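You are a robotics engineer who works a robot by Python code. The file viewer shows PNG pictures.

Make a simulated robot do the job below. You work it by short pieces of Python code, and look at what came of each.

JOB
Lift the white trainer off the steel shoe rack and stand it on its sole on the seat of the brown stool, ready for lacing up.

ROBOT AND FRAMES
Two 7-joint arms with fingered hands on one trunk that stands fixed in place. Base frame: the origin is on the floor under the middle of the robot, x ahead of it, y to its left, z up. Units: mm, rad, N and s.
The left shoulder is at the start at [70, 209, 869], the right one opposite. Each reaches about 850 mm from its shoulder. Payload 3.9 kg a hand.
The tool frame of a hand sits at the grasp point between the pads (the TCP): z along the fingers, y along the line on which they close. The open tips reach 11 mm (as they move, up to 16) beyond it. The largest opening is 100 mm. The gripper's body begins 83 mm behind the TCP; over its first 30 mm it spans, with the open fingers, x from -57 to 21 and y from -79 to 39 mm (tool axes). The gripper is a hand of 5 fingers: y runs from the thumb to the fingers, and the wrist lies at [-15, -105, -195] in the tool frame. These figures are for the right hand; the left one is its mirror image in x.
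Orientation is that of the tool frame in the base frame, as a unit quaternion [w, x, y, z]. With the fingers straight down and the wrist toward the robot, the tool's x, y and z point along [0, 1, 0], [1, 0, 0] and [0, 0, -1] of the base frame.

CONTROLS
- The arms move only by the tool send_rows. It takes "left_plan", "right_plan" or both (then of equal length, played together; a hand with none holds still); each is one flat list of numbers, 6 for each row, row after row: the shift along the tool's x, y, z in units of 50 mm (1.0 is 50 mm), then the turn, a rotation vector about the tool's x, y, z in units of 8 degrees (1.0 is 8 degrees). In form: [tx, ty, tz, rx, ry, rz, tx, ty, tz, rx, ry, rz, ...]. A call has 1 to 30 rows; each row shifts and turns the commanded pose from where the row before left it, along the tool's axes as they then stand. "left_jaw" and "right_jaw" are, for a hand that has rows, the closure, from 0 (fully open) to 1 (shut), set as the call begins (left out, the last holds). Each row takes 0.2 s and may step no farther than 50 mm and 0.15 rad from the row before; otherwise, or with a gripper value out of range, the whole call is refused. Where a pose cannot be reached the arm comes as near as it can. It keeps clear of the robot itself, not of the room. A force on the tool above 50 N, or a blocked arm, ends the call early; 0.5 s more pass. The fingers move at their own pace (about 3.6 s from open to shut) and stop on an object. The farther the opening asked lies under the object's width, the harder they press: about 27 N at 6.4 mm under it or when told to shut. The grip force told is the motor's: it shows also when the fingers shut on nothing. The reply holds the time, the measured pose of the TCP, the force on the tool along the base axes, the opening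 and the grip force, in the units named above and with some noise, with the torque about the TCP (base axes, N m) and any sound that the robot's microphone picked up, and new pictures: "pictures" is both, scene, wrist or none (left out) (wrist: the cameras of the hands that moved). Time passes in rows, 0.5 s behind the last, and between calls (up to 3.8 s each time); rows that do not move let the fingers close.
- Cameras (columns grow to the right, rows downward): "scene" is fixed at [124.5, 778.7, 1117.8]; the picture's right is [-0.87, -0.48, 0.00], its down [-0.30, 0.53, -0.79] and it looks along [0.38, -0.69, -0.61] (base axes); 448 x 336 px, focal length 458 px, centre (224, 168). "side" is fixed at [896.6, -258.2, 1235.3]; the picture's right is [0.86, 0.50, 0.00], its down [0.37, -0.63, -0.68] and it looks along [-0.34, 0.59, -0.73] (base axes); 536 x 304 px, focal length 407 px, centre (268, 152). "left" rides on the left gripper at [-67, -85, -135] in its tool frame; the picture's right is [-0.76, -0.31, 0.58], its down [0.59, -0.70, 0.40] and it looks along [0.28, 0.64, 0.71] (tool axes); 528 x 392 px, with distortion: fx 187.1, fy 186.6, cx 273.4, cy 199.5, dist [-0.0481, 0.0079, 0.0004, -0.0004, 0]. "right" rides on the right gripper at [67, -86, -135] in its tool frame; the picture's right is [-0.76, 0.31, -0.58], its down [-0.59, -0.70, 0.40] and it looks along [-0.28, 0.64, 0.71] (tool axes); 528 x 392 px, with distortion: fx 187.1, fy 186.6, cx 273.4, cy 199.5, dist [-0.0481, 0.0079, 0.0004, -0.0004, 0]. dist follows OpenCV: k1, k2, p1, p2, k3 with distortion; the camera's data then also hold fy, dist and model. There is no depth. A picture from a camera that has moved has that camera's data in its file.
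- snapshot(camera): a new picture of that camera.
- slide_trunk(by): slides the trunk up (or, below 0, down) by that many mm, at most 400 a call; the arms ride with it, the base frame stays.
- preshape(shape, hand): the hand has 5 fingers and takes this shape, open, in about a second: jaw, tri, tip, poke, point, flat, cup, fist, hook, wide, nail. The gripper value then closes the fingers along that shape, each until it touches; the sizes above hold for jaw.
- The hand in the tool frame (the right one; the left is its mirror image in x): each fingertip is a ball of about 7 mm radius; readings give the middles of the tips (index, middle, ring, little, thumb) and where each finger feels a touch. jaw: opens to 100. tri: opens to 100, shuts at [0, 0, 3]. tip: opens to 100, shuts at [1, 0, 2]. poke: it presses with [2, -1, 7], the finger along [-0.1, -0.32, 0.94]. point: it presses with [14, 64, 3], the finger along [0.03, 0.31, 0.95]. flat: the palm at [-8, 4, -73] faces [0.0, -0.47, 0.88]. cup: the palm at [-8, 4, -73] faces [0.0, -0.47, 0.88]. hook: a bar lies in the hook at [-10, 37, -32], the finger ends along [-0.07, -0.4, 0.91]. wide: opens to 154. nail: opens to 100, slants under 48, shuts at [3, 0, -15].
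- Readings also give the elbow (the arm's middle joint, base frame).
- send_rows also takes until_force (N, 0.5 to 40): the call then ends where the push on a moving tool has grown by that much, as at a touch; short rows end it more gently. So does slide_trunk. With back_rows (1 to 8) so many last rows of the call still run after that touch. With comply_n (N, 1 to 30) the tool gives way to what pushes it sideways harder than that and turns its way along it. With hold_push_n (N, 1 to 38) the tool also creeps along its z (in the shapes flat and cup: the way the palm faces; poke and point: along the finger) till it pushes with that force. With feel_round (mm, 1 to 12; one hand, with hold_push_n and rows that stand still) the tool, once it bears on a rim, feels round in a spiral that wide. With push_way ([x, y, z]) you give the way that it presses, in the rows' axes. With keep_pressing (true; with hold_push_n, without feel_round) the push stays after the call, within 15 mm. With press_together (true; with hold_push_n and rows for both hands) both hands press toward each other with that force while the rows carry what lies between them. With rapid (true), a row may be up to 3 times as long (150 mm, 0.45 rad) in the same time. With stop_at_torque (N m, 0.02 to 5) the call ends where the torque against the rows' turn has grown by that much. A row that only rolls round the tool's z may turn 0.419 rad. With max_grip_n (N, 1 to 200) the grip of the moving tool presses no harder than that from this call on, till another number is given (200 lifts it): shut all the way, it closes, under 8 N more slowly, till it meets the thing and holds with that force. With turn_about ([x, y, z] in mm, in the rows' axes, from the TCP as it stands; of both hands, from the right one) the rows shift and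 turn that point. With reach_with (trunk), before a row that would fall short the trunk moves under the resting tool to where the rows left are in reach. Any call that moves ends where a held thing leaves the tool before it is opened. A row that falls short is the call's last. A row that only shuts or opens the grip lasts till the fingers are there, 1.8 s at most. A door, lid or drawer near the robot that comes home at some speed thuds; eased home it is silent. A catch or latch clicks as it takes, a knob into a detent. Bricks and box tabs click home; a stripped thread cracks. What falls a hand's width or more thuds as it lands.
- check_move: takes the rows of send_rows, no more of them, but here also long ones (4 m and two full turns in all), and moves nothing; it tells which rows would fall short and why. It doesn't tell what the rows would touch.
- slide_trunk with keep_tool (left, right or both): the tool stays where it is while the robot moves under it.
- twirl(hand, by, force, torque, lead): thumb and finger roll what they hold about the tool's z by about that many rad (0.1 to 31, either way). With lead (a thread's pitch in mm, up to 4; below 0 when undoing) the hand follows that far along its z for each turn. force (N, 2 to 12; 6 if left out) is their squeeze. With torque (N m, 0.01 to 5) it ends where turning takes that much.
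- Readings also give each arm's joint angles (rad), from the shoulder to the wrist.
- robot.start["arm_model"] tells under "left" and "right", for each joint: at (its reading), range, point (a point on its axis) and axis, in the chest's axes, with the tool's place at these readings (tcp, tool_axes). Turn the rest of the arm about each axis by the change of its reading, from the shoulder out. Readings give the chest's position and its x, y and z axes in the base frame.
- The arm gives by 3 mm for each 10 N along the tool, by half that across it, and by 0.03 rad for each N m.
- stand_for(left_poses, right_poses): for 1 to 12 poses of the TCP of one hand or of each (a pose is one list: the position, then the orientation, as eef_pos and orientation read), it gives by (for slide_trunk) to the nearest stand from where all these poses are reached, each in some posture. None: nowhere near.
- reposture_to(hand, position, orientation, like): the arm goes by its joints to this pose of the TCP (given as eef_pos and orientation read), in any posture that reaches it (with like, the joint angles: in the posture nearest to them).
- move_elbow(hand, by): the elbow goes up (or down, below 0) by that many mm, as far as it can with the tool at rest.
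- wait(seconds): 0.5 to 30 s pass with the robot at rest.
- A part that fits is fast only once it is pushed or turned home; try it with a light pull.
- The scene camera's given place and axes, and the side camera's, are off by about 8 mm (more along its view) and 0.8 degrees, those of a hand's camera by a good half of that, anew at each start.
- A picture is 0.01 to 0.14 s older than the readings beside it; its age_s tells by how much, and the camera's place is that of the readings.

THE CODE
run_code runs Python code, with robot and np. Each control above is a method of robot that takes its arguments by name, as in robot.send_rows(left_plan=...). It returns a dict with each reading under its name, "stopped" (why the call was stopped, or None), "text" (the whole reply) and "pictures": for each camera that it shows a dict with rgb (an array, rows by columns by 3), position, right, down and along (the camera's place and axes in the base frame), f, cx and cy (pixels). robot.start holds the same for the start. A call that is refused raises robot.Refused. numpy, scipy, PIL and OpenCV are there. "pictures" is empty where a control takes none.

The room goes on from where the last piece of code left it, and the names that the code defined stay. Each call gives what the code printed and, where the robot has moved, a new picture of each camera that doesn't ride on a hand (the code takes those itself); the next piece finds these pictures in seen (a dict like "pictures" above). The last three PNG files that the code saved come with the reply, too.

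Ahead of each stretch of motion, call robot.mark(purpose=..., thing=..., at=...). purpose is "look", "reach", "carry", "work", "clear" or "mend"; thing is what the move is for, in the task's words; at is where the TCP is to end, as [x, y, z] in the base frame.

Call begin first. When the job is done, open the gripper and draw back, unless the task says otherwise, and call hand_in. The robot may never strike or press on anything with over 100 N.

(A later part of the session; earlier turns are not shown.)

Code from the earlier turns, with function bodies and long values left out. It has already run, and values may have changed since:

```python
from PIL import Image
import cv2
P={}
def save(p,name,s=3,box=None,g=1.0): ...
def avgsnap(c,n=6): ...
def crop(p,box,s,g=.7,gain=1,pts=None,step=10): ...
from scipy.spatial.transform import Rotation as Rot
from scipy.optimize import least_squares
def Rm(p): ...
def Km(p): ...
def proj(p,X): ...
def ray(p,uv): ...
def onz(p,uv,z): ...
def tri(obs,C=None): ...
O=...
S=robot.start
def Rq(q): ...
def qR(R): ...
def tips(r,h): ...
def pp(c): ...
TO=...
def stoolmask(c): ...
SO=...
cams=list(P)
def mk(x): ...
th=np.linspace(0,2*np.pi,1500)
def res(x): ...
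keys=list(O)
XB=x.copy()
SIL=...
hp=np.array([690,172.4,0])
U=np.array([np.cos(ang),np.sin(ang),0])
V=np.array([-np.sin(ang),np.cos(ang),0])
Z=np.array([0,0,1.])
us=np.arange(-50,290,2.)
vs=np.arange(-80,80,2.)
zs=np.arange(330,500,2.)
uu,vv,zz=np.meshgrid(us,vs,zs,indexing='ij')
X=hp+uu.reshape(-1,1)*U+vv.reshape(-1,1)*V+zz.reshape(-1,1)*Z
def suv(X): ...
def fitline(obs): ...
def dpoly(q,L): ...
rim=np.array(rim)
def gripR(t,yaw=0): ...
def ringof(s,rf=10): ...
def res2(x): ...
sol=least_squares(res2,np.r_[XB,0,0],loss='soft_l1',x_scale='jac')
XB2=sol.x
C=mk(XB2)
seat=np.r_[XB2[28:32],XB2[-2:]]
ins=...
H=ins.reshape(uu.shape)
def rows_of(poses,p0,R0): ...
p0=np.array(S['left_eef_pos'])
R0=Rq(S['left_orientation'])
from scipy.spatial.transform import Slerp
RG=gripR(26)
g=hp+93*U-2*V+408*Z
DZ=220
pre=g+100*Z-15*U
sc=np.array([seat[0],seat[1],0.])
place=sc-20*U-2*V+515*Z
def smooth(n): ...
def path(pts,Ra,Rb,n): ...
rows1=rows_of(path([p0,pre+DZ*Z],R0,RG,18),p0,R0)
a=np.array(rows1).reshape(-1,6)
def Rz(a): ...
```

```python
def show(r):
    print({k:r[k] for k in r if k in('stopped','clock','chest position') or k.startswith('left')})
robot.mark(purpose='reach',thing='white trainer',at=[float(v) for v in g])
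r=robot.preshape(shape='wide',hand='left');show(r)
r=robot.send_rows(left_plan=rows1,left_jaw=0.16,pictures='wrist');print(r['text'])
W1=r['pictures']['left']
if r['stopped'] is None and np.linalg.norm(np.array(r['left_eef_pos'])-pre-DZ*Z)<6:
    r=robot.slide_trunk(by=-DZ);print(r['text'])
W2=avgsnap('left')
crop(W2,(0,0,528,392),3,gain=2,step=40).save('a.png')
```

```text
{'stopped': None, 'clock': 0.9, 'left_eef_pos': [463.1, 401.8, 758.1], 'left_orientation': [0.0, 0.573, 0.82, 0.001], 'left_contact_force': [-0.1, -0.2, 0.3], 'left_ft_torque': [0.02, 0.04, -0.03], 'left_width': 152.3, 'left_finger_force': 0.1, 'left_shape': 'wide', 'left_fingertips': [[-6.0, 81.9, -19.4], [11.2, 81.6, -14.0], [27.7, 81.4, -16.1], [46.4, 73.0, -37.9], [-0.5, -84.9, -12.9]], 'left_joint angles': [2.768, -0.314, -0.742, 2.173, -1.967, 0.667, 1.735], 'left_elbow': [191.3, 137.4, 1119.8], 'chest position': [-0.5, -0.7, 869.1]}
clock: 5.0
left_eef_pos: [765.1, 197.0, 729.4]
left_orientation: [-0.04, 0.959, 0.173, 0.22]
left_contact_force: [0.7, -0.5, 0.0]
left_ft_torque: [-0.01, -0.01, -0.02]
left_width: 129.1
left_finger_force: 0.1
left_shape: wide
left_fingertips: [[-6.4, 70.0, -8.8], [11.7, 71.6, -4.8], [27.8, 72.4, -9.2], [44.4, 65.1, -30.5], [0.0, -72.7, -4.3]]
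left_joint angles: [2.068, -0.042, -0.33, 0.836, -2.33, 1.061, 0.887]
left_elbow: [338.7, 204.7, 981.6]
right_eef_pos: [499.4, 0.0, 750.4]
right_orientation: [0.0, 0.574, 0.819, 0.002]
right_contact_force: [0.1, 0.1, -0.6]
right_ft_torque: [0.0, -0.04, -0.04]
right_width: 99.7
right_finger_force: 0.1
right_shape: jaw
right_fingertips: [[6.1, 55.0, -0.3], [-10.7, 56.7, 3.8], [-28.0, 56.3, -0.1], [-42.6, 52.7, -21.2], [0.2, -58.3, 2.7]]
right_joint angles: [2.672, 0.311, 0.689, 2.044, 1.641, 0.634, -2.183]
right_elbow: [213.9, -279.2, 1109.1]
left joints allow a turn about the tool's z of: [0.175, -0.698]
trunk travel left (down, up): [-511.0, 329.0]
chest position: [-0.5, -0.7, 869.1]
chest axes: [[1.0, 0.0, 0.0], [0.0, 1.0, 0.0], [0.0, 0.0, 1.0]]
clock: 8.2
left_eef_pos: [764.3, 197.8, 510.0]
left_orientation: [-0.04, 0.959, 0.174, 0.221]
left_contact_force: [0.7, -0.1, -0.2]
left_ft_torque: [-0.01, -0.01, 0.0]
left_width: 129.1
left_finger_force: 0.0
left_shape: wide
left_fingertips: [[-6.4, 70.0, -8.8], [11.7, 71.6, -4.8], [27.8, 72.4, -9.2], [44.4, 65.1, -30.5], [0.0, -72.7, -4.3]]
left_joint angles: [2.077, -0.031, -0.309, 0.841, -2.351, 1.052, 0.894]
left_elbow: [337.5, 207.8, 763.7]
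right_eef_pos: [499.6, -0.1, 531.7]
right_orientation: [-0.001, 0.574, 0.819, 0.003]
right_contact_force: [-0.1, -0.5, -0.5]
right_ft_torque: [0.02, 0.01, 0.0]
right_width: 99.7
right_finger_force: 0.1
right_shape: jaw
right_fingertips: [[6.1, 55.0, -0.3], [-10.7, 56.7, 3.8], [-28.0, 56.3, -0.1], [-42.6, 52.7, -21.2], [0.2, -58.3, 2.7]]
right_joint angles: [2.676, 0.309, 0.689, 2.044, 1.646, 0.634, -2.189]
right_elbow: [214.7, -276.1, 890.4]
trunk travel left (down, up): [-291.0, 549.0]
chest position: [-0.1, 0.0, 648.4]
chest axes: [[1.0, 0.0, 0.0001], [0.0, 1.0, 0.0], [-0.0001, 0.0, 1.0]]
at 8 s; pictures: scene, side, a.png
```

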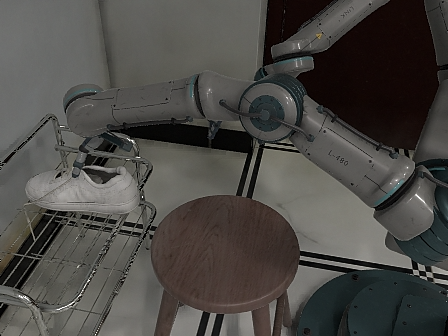

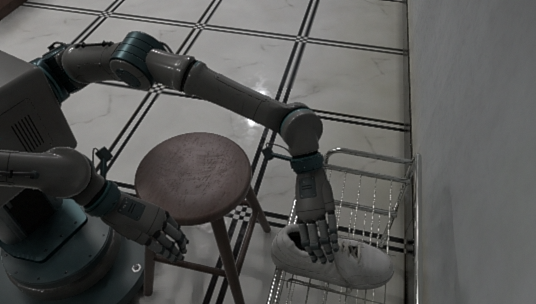

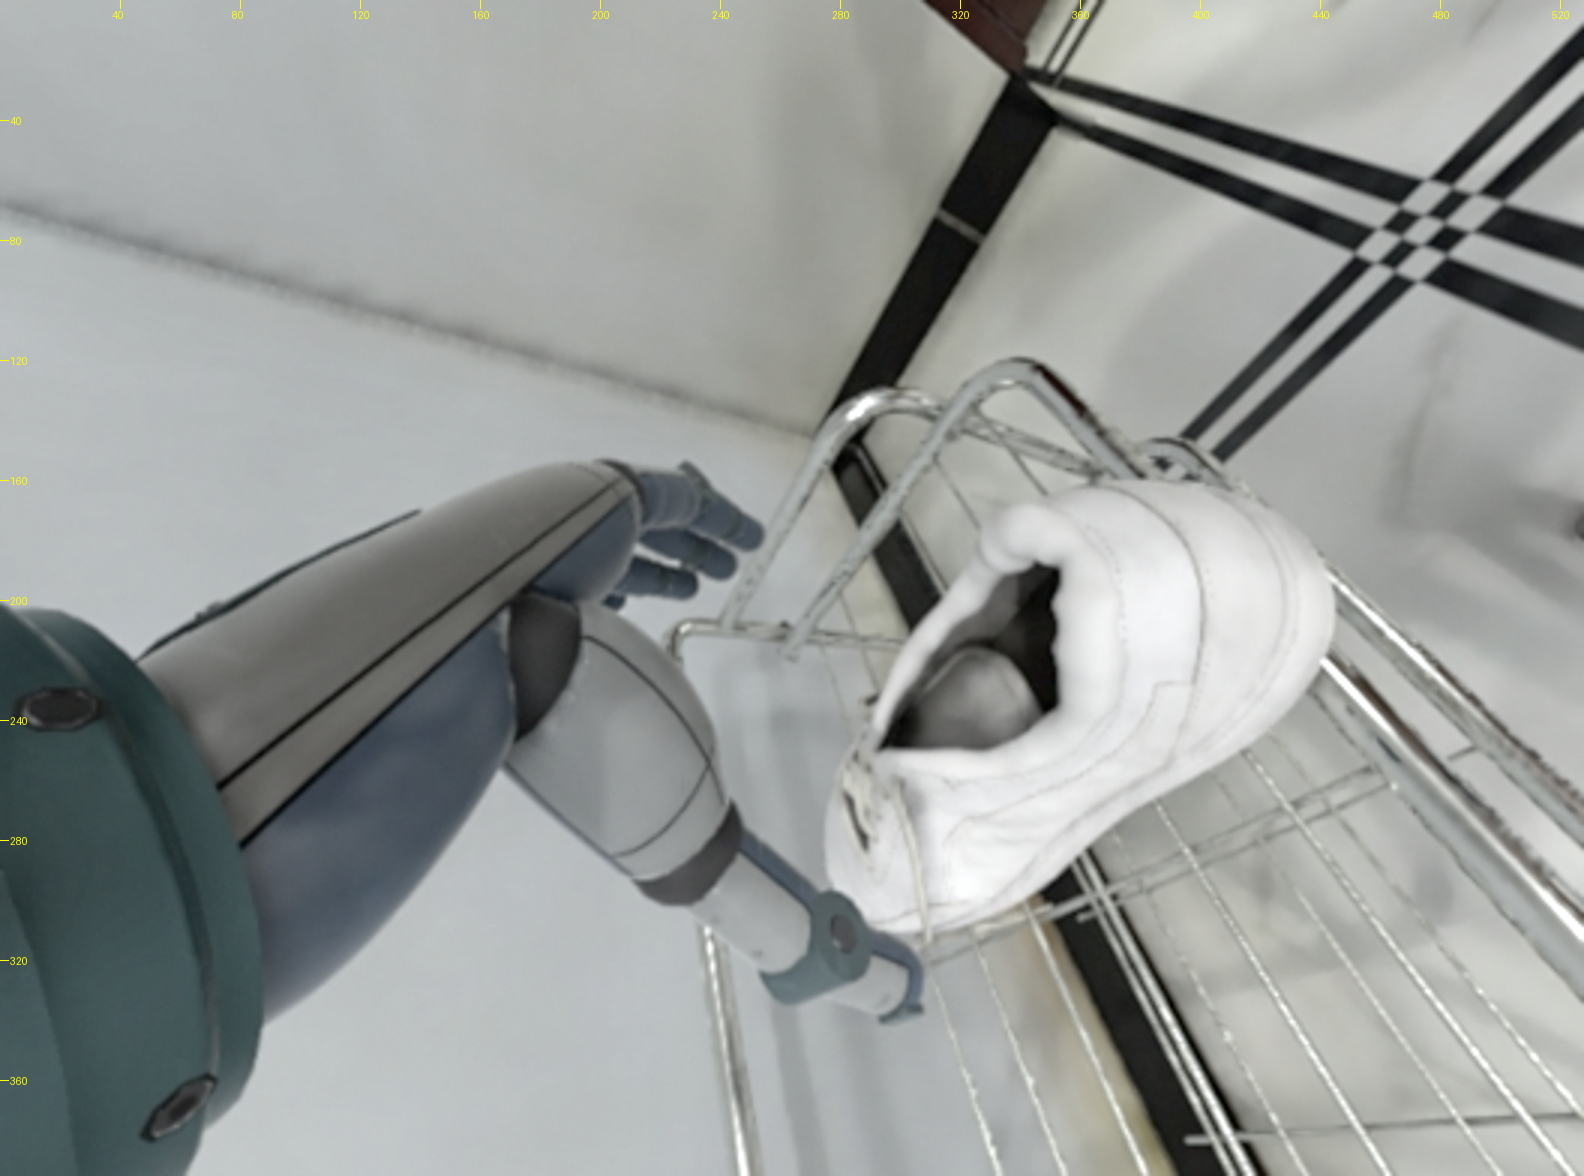

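```python
def corr(p,c):
    q=dict(p)
    if c in('scene','side'):
        q.update({k:C[c][k] for k in('position','right','down','along')});return q
    M=Rm(p).T@np.linalg.inv(Rm(P[c]).T)
    q['position']=p['position']+M@(C[c]['position']-P[c]['position'])
    for k in('right','down','along'):q[k]=M@C[c][k]
    return q
W=corr(W2,'left')
pts=[tuple(q) for q in proj(W,rim)]+[(*q,'cyan') for q in proj(W,[tri(O[k],C)[0] for k in ('apex','bar','rackR','shelfendR')])]+[(*q,'lime') for q in proj(W,np.vstack([tips(r,'left'),g+40*V]))]
crop(W,(200,110,470,350),5,gain=1.7,g=1,pts=pts,step=20).save('a.png')
SIL2=[(a/3,b/3) for a,b in [(825,830),(835,775),(870,725),(890,670),(940,600),(975,555),(1000,515),(1030,500),(1080,487),(1140,479),(1210,487),(1270,515),(1320,565),(1336,615),(1322,665),(1270,725),(1200,772),(1120,820),(1060,868),(1000,912),(930,932),(870,925),(835,885)]]
m=np.zeros((1600,2200),np.uint8);cv2.fillPoly(m,[np.round(np.array(SIL2)*4).astype(np.int32)],1)
q=np.clip(np.round(proj(W,X)*4).astype(int),0,[2199,1599]);H2=(ins&(m[q[:,1],q[:,0]]>0)).reshape(uu.shape)
for u in range(20,200,20):
    i=np.argmin(abs(us-u));s=''
    for z in range(370,470,10):
        k=np.argmin(abs(zs-z));w=vs[H2[i,:,k]]
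        s+=f' {z}:'+(f'{w.min():4.0f},{w.max():3.0f}' if len(w) else '   -    ')
    print(u,s)
```

```text
20  370: -36, 36 380: -42, 40 390: -46, 44 400: -48, 44 410: -46, 44 420: -42, 42 430: -40, 40 440: -36, 38 450: -32, 36 460: -30, 34
40  370: -38, 38 380: -44, 42 390: -48, 44 400: -50, 44 410: -50, 42 420: -48, 40 430: -48, 38 440: -40, 36 450: -34, 34 460: -22, 32
60  370: -40, 38 380: -44, 42 390: -50, 44 400: -50, 44 410: -50, 40 420: -50, 38 430: -44, 36 440: -38, 34 450: -32, 34 460: -24, 28
80  370: -42, 38 380: -46, 40 390: -50, 42 400: -50, 42 410: -50, 38 420: -50, 38 430: -44, 36 440: -38, 36 450: -32, 30 460: -24, 24
100  370: -44, 38 380: -48, 42 390: -50, 40 400: -50, 40 410: -50, 40 420: -48, 40 430: -42, 36 440: -36, 30 450: -28, 22 460: -20, 16
120  370: -46, 40 380: -50, 42 390: -50, 44 400: -50, 42 410: -48, 42 420: -46, 40 430: -38, 34 440: -30, 28 450: -22, 22 460: -12, 16
140  370: -48, 42 380: -50, 44 390: -50, 46 400: -48, 44 410: -48, 42 420: -40, 40 430: -32, 36 440: -26, 28 450: -18, 22 460:  -4, 16
160  370: -50, 42 380: -50, 44 390: -48, 44 400: -48, 42 410: -44, 40 420: -38, 40 430: -32, 34 440: -24, 28 450: -10, 20 460:   4, 14
180  370: -48, 44 380: -48, 44 390: -48, 44 400: -46, 42 410: -44, 38 420: -36, 36 430: -30, 30 440: -16, 24 450:   0, 18 460:   -
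at 8 s; pictures: a.png
```

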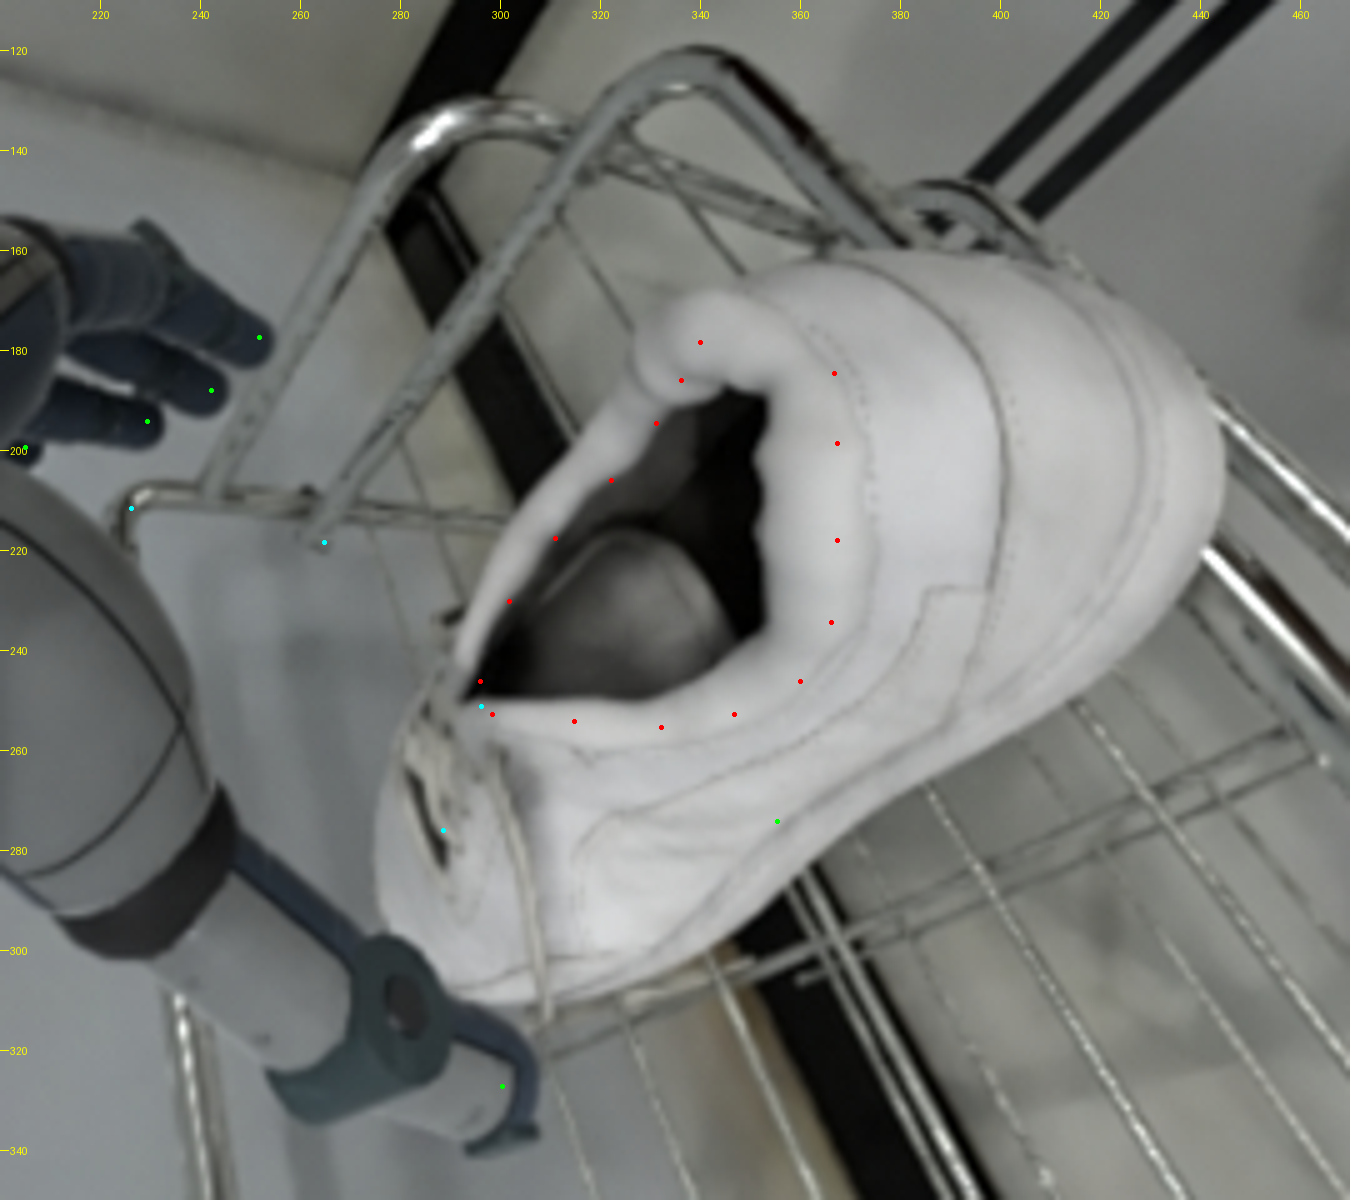

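```python
WR=corr(avgsnap('right'),'right')
pts=[tuple(q) for q in proj(WR,[hp+93*U+v*V+z*Z for v in(-45,-40,30,35,40) for z in (390,410,430)])]+[(*q,'lime') for q in proj(WR,tips(r,'left'))]+[(*proj(WR,tri(O['apex'],C)[0])[0],'cyan')]
cx_,cy_=proj(WR,g)[0].astype(int)
crop(WR,(cx_-60,cy_-70,cx_+60,cy_+50),9,gain=2,g=1,pts=pts).save('a.png')
seamS=[(45,203.5),(60,204.5),(80,204.5),(100,205),(115,205.5),(125,204.5),(135,198)]
for uv in [(330,300),(343,286),(358,273),(375,263),(392,254),(410,240)]:
    e=[dpoly(proj(C['scene'],onz(W,uv,z))[0],seamS) for z in range(360,430)]
    print(suv(onz(W,uv,360+np.argmin(e))),min(e))
for uv in [(300,269.5),(312,271.5),(325,275),(337,278.5),(352,284),(370,284.5)]:
    print([suv(onz(C['side'],uv,z)) for z in (385,395)])
```

```text
[167.9   40.83 384.  ] 0.11080314975537518
[137.37  34.89 382.  ] 0.035564684416669934
[104.65  33.   385.  ] 0.08118782582503258
[ 74.2   36.18 392.  ] 0.05501052223078617
[ 49.73  39.68 398.  ] 0.018678979008285856
[ 26.63  39.12 400.  ] 0.03360245645534173
[array([ 43.71, -32.81, 385.  ]), array([ 43.71, -37.99, 395.  ])]
[array([ 70.67, -32.98, 385.  ]), array([ 70.35, -38.16, 395.  ])]
[array([ 99.9 , -36.33, 385.  ]), array([ 99.24, -41.47, 395.  ])]
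[array([126.61, -40.02, 385.  ]), array([125.63, -45.11, 395.  ])]
[array([159.61, -47.18, 385.  ]), array([158.24, -52.19, 395.  ])]
[array([198.37, -41.56, 385.  ]), array([196.54, -46.64, 395.  ])]
at 8 s; pictures: a.png
```

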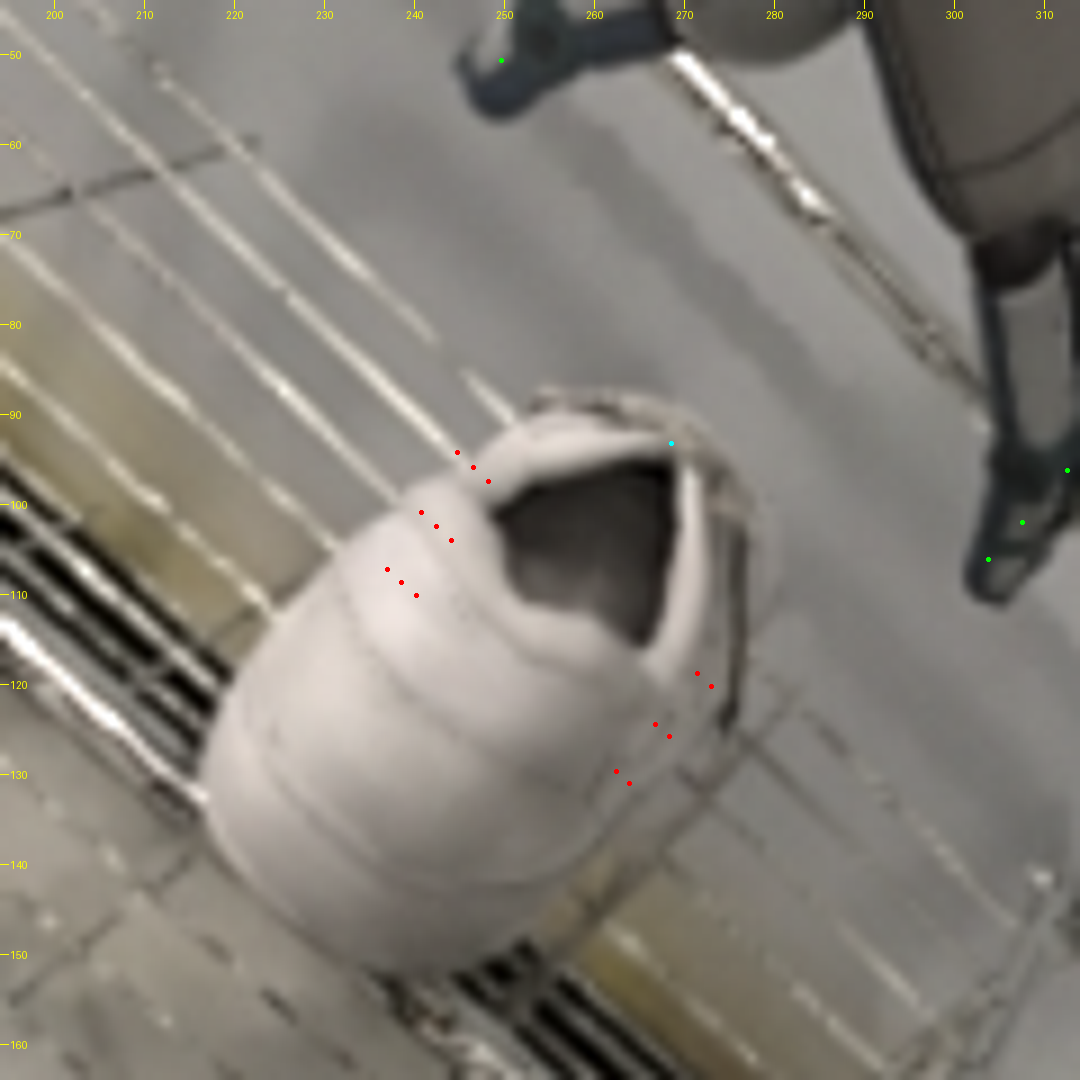

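```python
def cur(r): return np.array(r['left_eef_pos']),Rq(r['left_orientation'])
p,R=cur(r);g=hp+94*U-2*V+409*Z
rows=rows_of(path([p,g+40*Z,g],R,R,10),p,R)
print(robot.check_move(left_plan=rows)['text'])
r=robot.send_rows(left_plan=rows,left_jaw=0.3,until_force=5,pictures='wrist');show(r)
def views():
    im=Image.new('RGB',(1600,1400))
    p=np.array(r['left_eef_pos'])
    D={}
    for i,c in enumerate(['scene','side','right']):
        D[c]=corr(avgsnap(c,4),c);a,b=proj(D[c],p)[0].astype(int)
        a=int(np.clip(a,80,D[c]['rgb'].shape[1]-80));b=int(np.clip(b,70,D[c]['rgb'].shape[0]-70))
        im.paste(crop(D[c],(a-80,b-70,a+80,b+70),5,gain=1.8,g=.9,step=20),((i%2)*800,(i//2)*700))
    D['left']=corr(avgsnap('left',4),'left')
    im.paste(crop(D['left'],(90,42,490,392),2,gain=1.8,g=.9,step=40),(800,700));im.save('a.png');return D
D0=views()
```

```text
every row is in reach
left fingertips at the last pose, as now bent (base frame): [[794.0, 134.0, 413.0], [811.0, 138.0, 417.0], [824.0, 143.0, 428.0], [826.0, 150.0, 455.0], [751.0, 271.0, 411.0]]
{'stopped': None, 'clock': 12.8, 'left_eef_pos': [778.2, 202.8, 408.9], 'left_orientation': [-0.04, 0.959, 0.174, 0.22], 'left_contact_force': [-0.3, 0.5, -0.8], 'left_ft_torque': [-0.01, 0.01, -0.02], 'left_width': 107.5, 'left_finger_force': 0.0, 'left_shape': 'wide', 'left_fingertips': [[-6.4, 60.2, -1.8], [11.0, 61.1, 1.8], [26.6, 61.2, -2.8], [42.5, 58.0, -23.2], [-0.2, -61.9, 1.4]], 'left_touch': [None, None, None, None, [-11.2, -32.5, -56.0]], 'left_joint angles': [1.817, 0.009, -0.297, 0.656, -2.271, 0.97, 0.853], 'left_elbow': [357.0, 218.6, 690.1], "left joints allow a turn about the tool's z of": [0.175, -0.524], 'chest position': [-0.1, 0.0, 648.5]}
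at 13 s; pictures: scene, side, a.png
```

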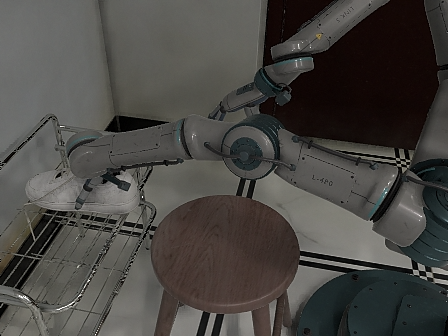

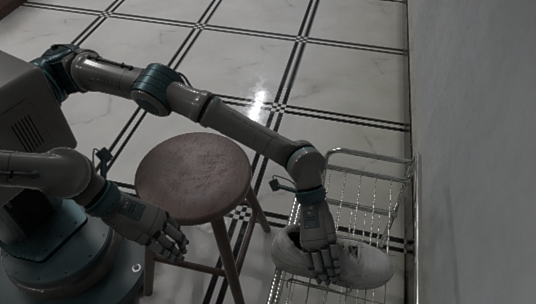

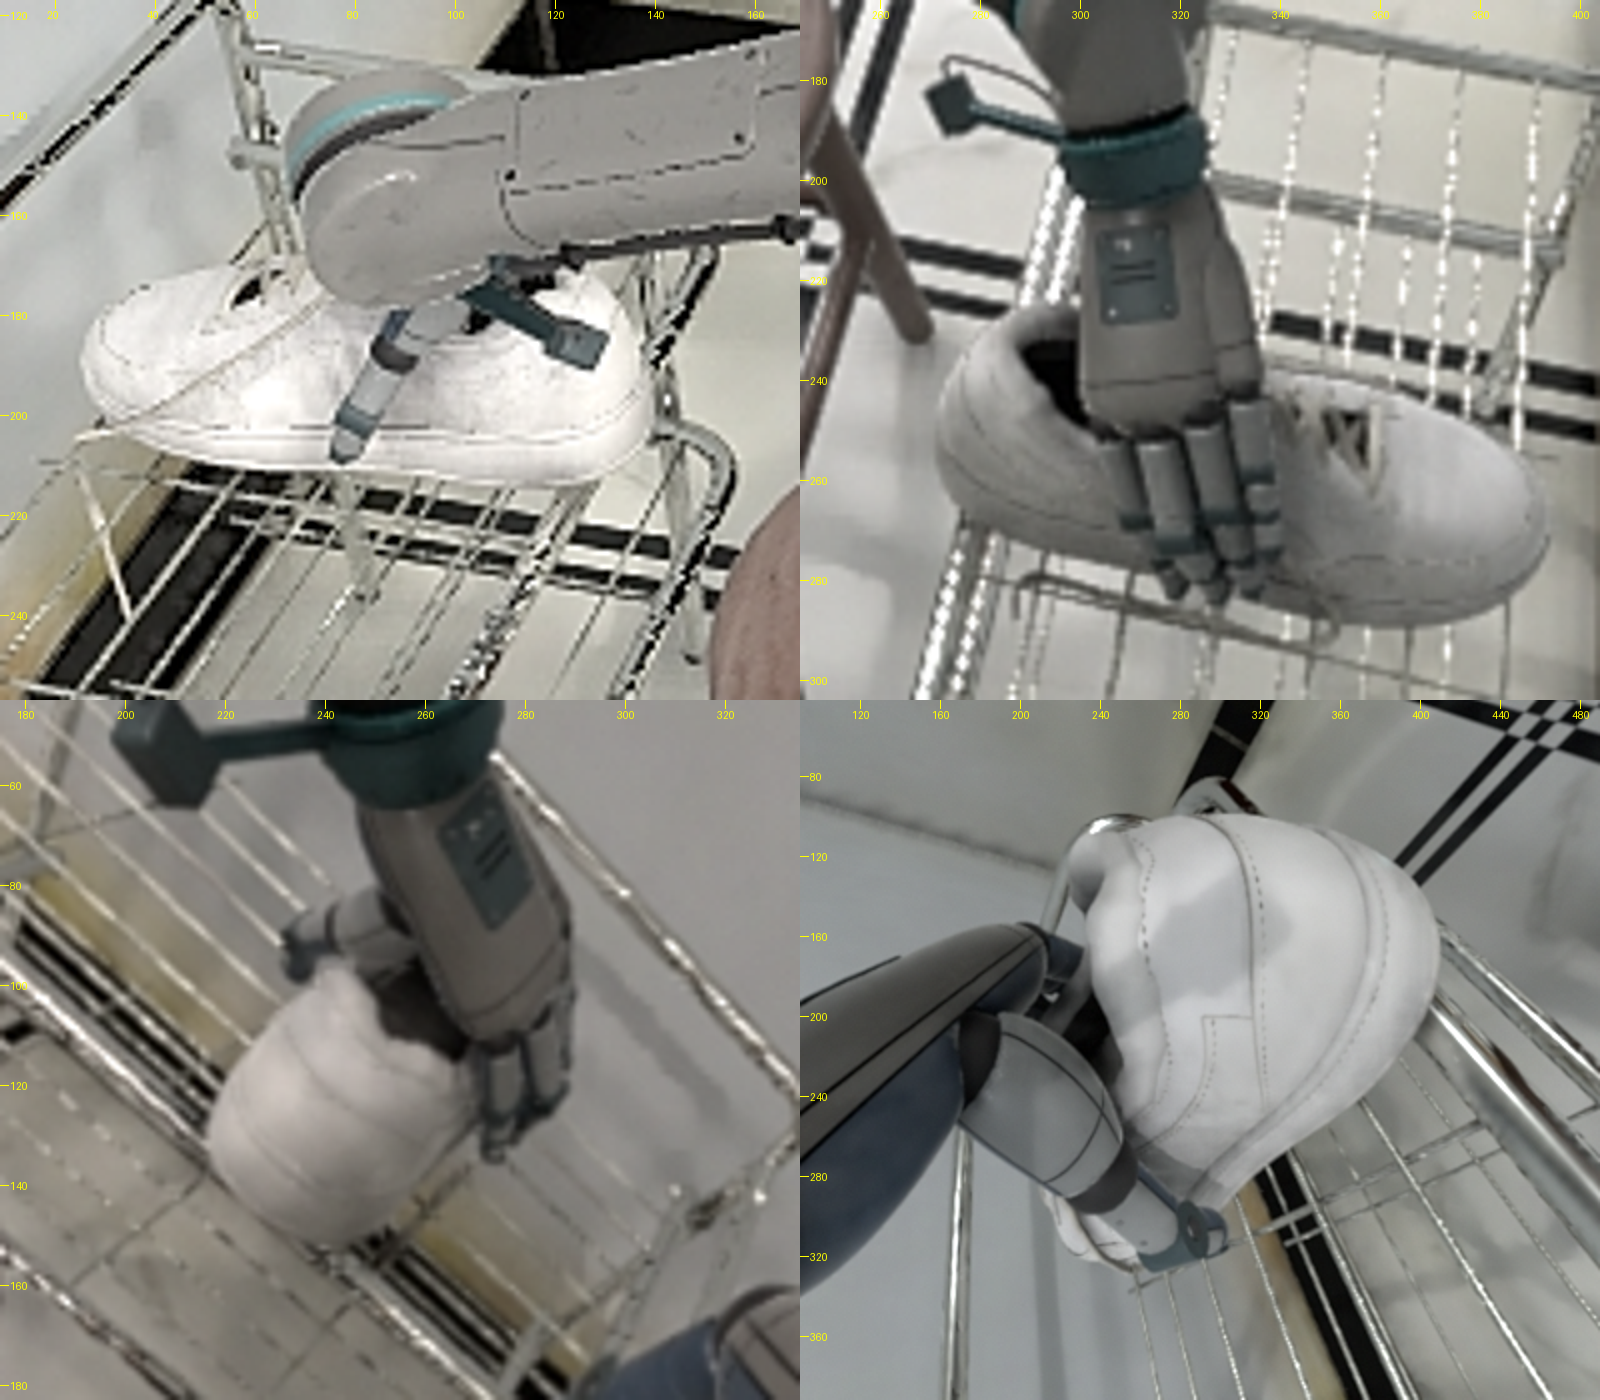

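```python
p,R=cur(r);g2=p+7*Z+1*V
robot.mark(purpose='reach',thing='white trainer',at=[float(v) for v in g2])
rows=rows_of(path([p,g2],R,R,2),p,R)+[0.]*6*7
r=robot.send_rows(left_plan=rows,left_jaw=1.0,max_grip_n=22);show(r)
D1=views()
```

```text
{'stopped': None, 'clock': 15.0, 'left_eef_pos': [777.5, 201.3, 415.5], 'left_orientation': [-0.04, 0.959, 0.174, 0.22], 'left_contact_force': [1.9, -3.0, 2.1], 'left_mean force': [0.35, -1.0, 0.77], 'left_ft_torque': [0.07, 0.13, 0.03], 'left_width': 88.2, 'left_finger_force': 21.7, 'left_shape': 'wide', 'left_fingertips': [[-6.6, 49.1, 1.2], [11.3, 45.7, 4.3], [26.9, 44.2, -0.3], [42.8, 44.2, -15.3], [0.4, -50.2, 3.7]], 'left_touch': [[-9.3, 32.8, -33.8], [9.9, 41.9, 5.0], [26.8, 39.6, 1.9], None, [0.9, -45.9, 5.6]], 'left_joint angles': [1.831, 0.005, -0.302, 0.665, -2.272, 0.977, 0.857], 'left_elbow': [355.8, 218.8, 697.5], "left joints allow a turn about the tool's z of": [0.175, -0.524], 'chest position': [-0.1, -0.1, 648.5]}
at 15 s; pictures: scene, side, a.png
```

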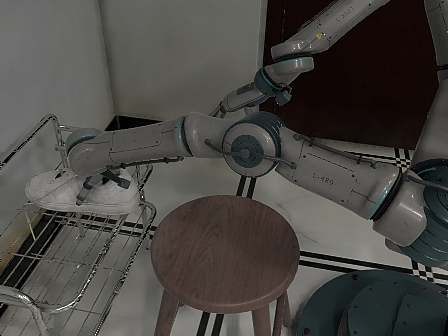

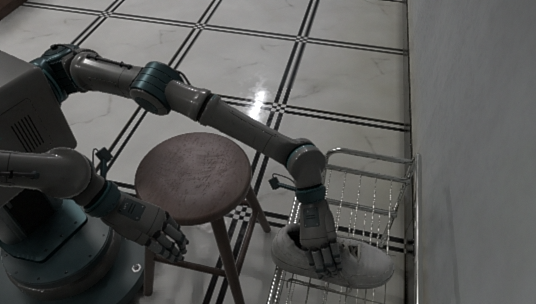

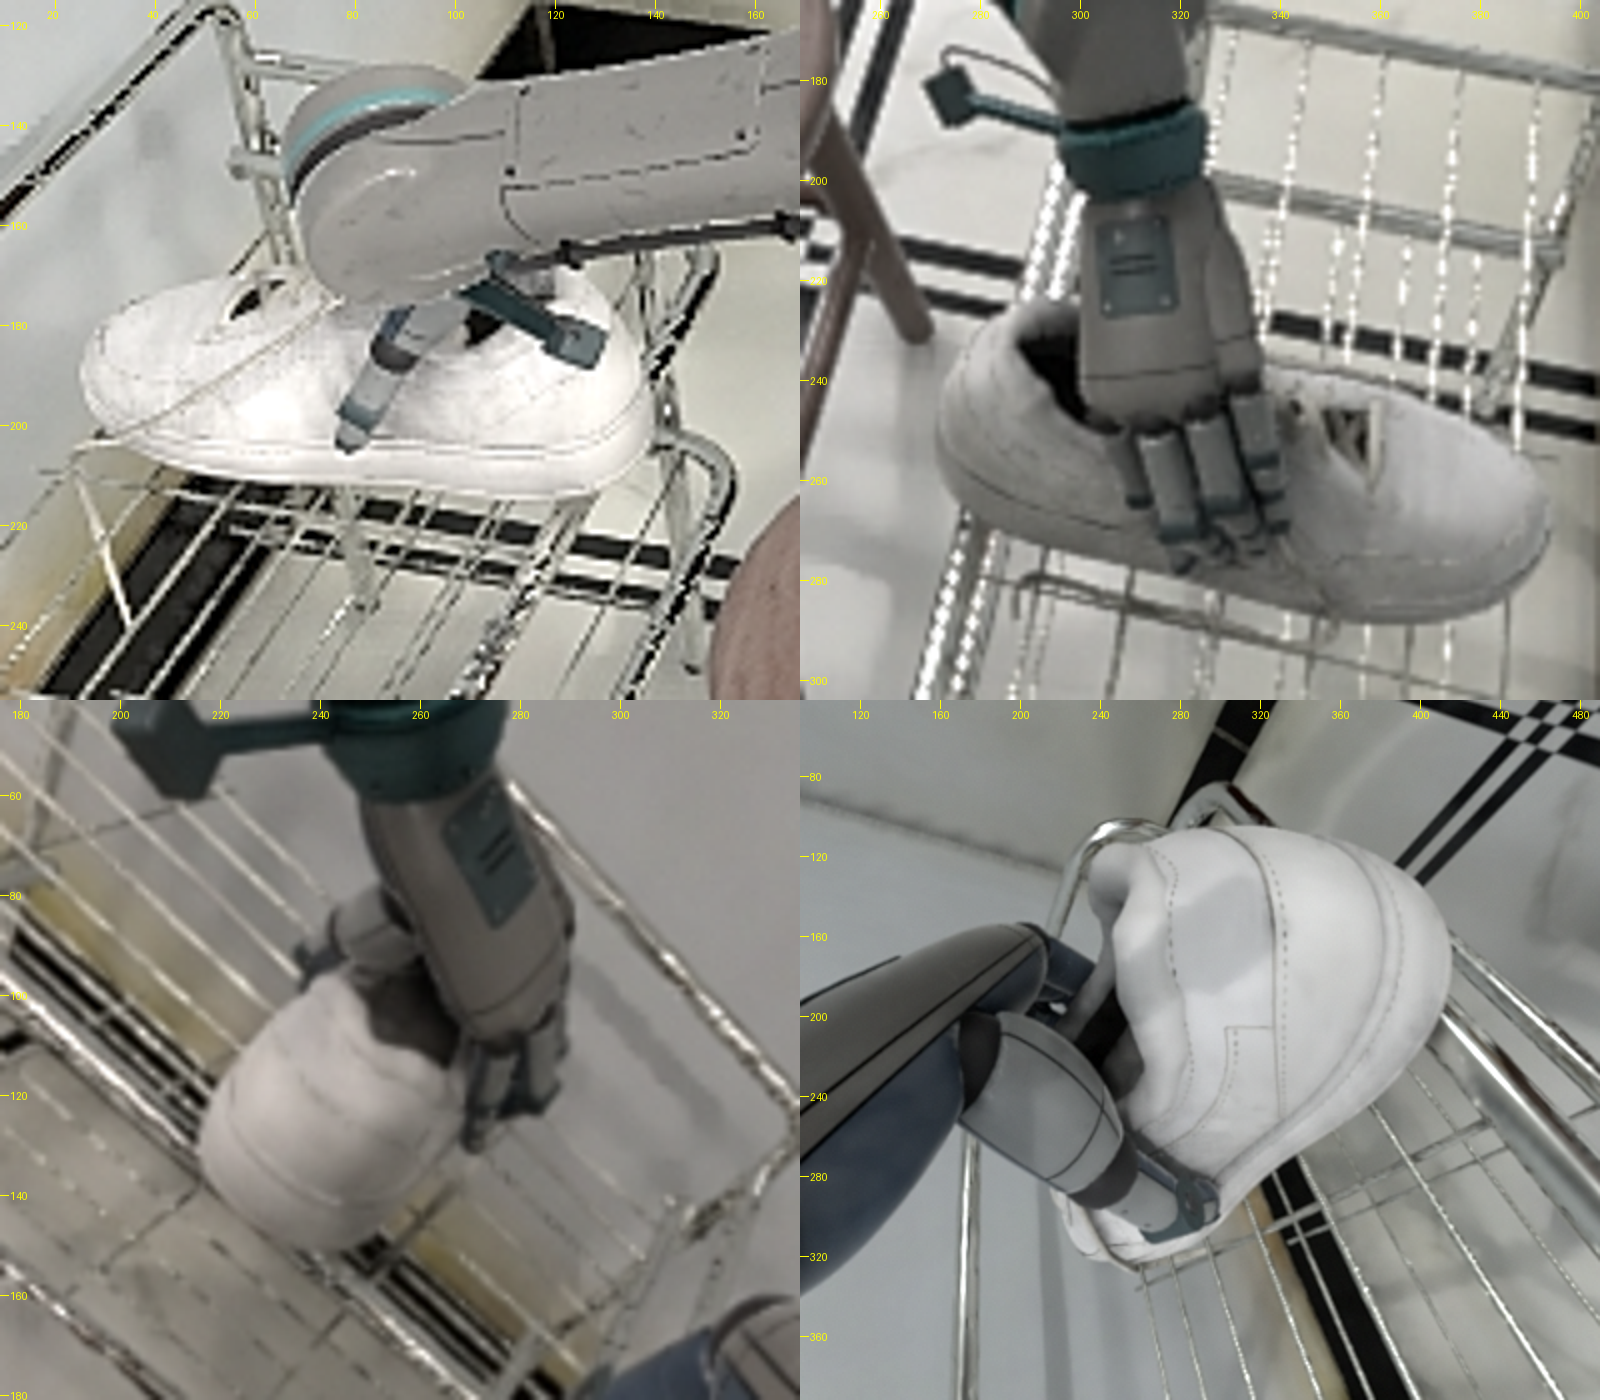

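```python
pG,RGr=cur(r)
robot.mark(purpose='carry',thing='white trainer',at=[370.,228.,520.])
rows=rows_of(path([pG,pG+60*Z],RGr,RGr,7),pG,RGr)
r=robot.send_rows(left_plan=rows);show(r)
D2=views()
```

```text
{'stopped': None, 'clock': 16.9, 'left_eef_pos': [776.7, 204.8, 473.9], 'left_orientation': [-0.039, 0.959, 0.173, 0.219], 'left_contact_force': [0.3, 1.1, -4.7], 'left_ft_torque': [-0.04, -0.01, 0.02], 'left_width': 86.6, 'left_finger_force': 22.0, 'left_shape': 'wide', 'left_fingertips': [[-5.9, 47.7, 2.2], [10.7, 45.5, 3.8], [26.5, 42.9, 1.0], [43.8, 42.3, -16.2], [-0.9, -52.5, 3.7]], 'left_touch': [[-8.1, 37.5, -17.5], [11.1, 40.1, 5.6], [27.1, 38.2, 2.3], None, [-1.8, -46.7, 4.6]], 'left_joint angles': [1.944, 0.0, -0.314, 0.703, -2.344, 1.049, 0.901], 'left_elbow': [348.1, 216.9, 725.8], "left joints allow a turn about the tool's z of": [0.175, -0.698], 'chest position': [-0.1, 0.7, 650.0]}
at 17 s; pictures: scene, side, a.png
```

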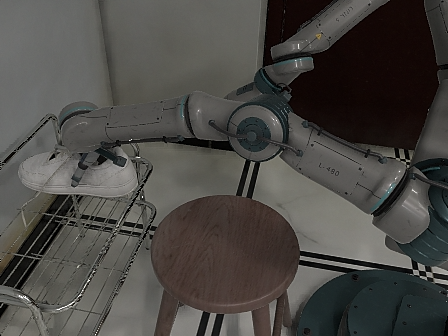

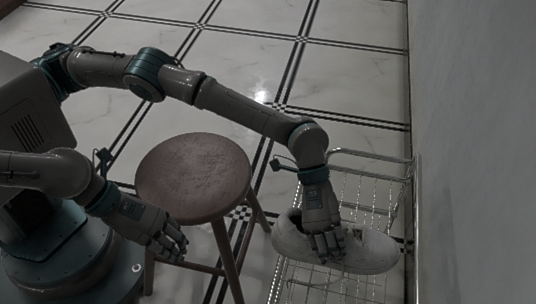

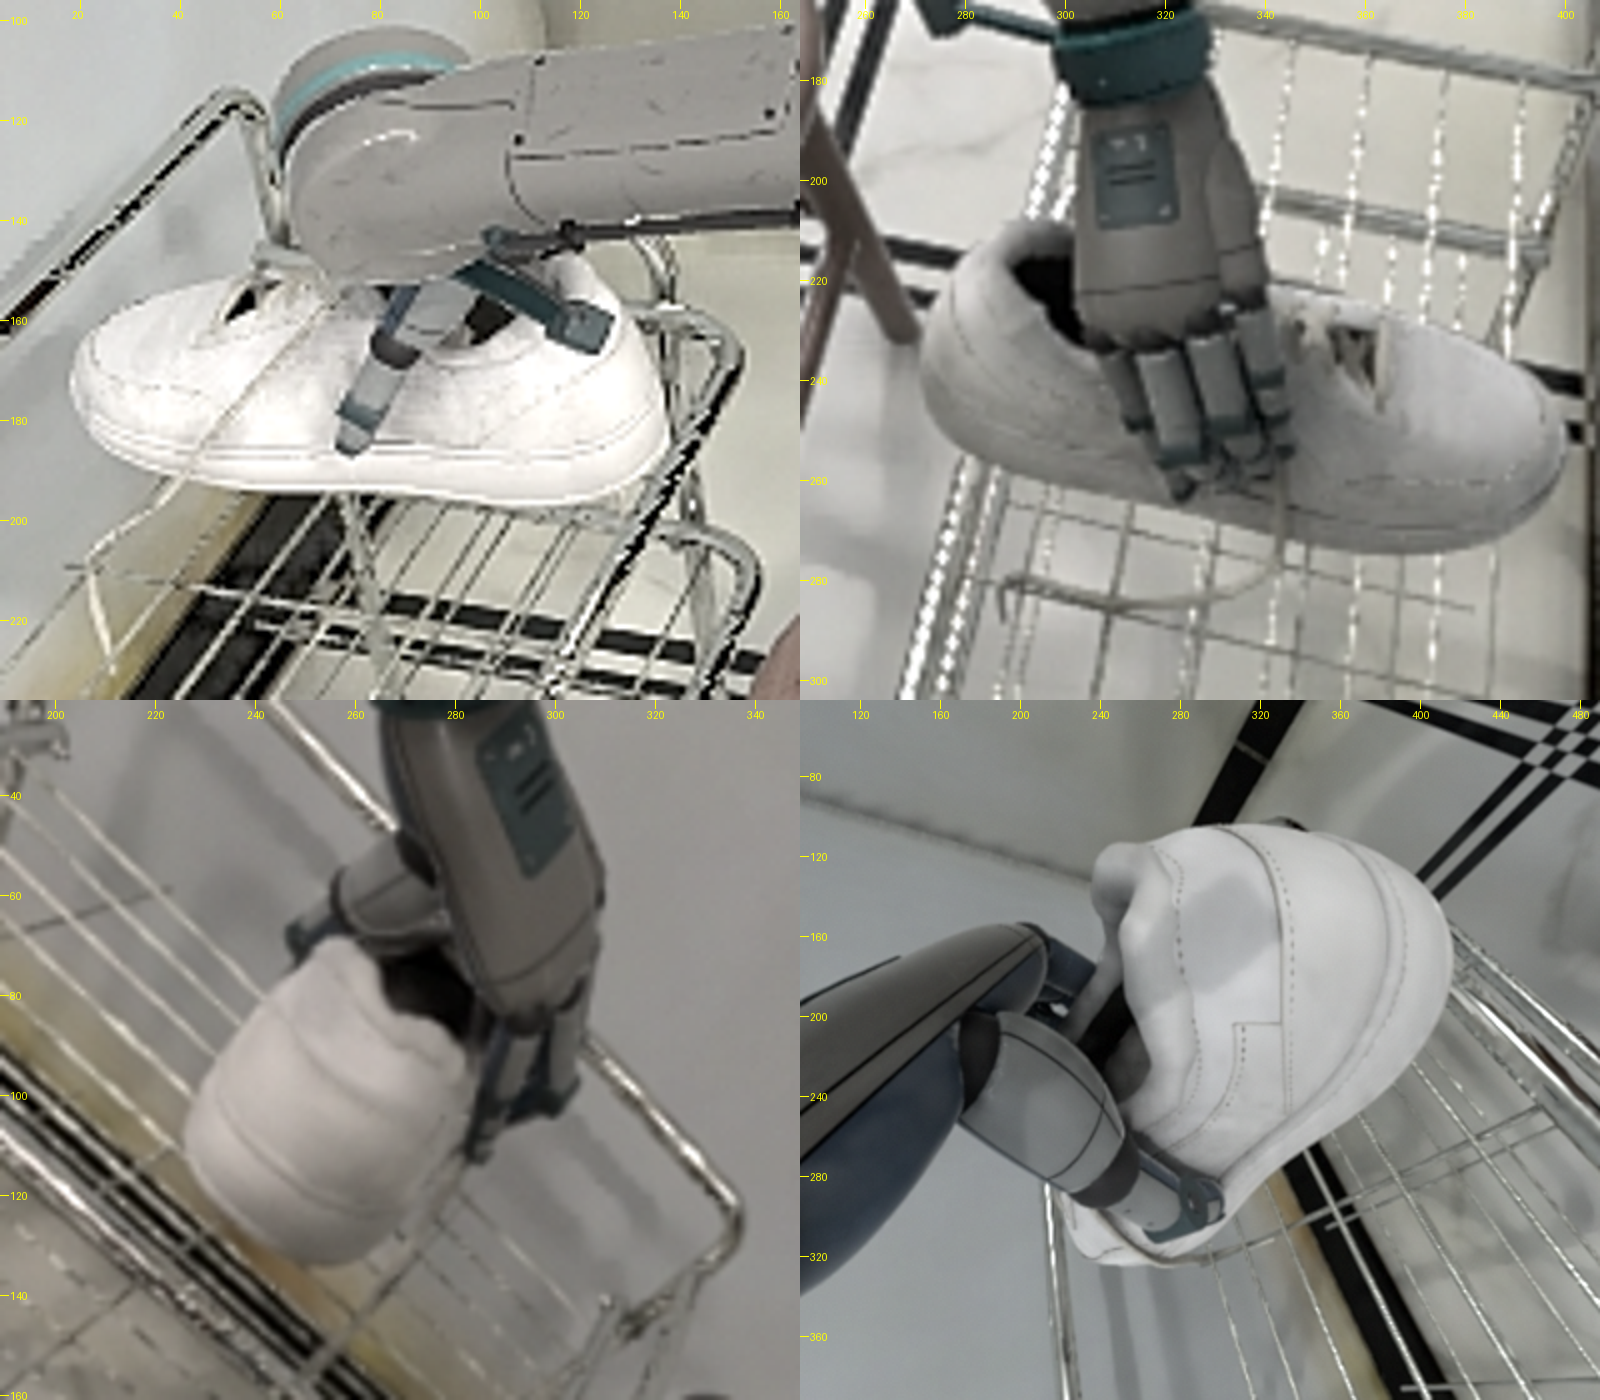

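```python
r=robot.slide_trunk(by=270,until_force=4);show(r);print(r['text'][-300:])
D3=views()
crop(D3['right'],(100,0,400,260),4,gain=2,step=20).save('b.png')
```

```text
{'stopped': None, 'clock': 34.8, 'left_eef_pos': [778.2, 203.5, 743.2], 'left_orientation': [-0.039, 0.959, 0.174, 0.22], 'left_contact_force': [-0.9, 0.3, -3.4], 'left_ft_torque': [-0.03, 0.03, 0.02], 'left_width': 86.5, 'left_finger_force': 22.5, 'left_shape': 'wide', 'left_fingertips': [[-5.9, 47.7, 2.2], [10.7, 45.5, 3.8], [26.5, 42.9, 1.0], [43.8, 42.3, -16.2], [-0.9, -52.5, 3.7]], 'left_touch': [[-7.5, 37.2, -17.6], [11.6, 39.7, 5.3], [26.5, 38.1, 3.4], None, [-1.2, -46.4, 5.5]], 'left_joint angles': [1.946, 0.003, -0.309, 0.698, -2.356, 1.051, 0.908], 'left_elbow': [345.2, 219.2, 995.7], 'chest position': [1.3, -0.3, 917.0]}
 52.7, -21.2], [0.2, -58.3, 2.7]]
right_joint angles: [2.672, 0.314, 0.691, 2.042, 1.642, 0.639, -2.192]
right_elbow: [216.9, -278.3, 1155.5]
trunk travel left (down, up): [-561.0, 279.0]
chest position: [1.3, -0.3, 917.0]
chest axes: [[1.0, 0.0, -0.0006], [0.0, 1.0, -0.0001], [0.0006, 0.0001, 1.0]]
at 35 s; pictures: scene, side, a.png, b.png
```

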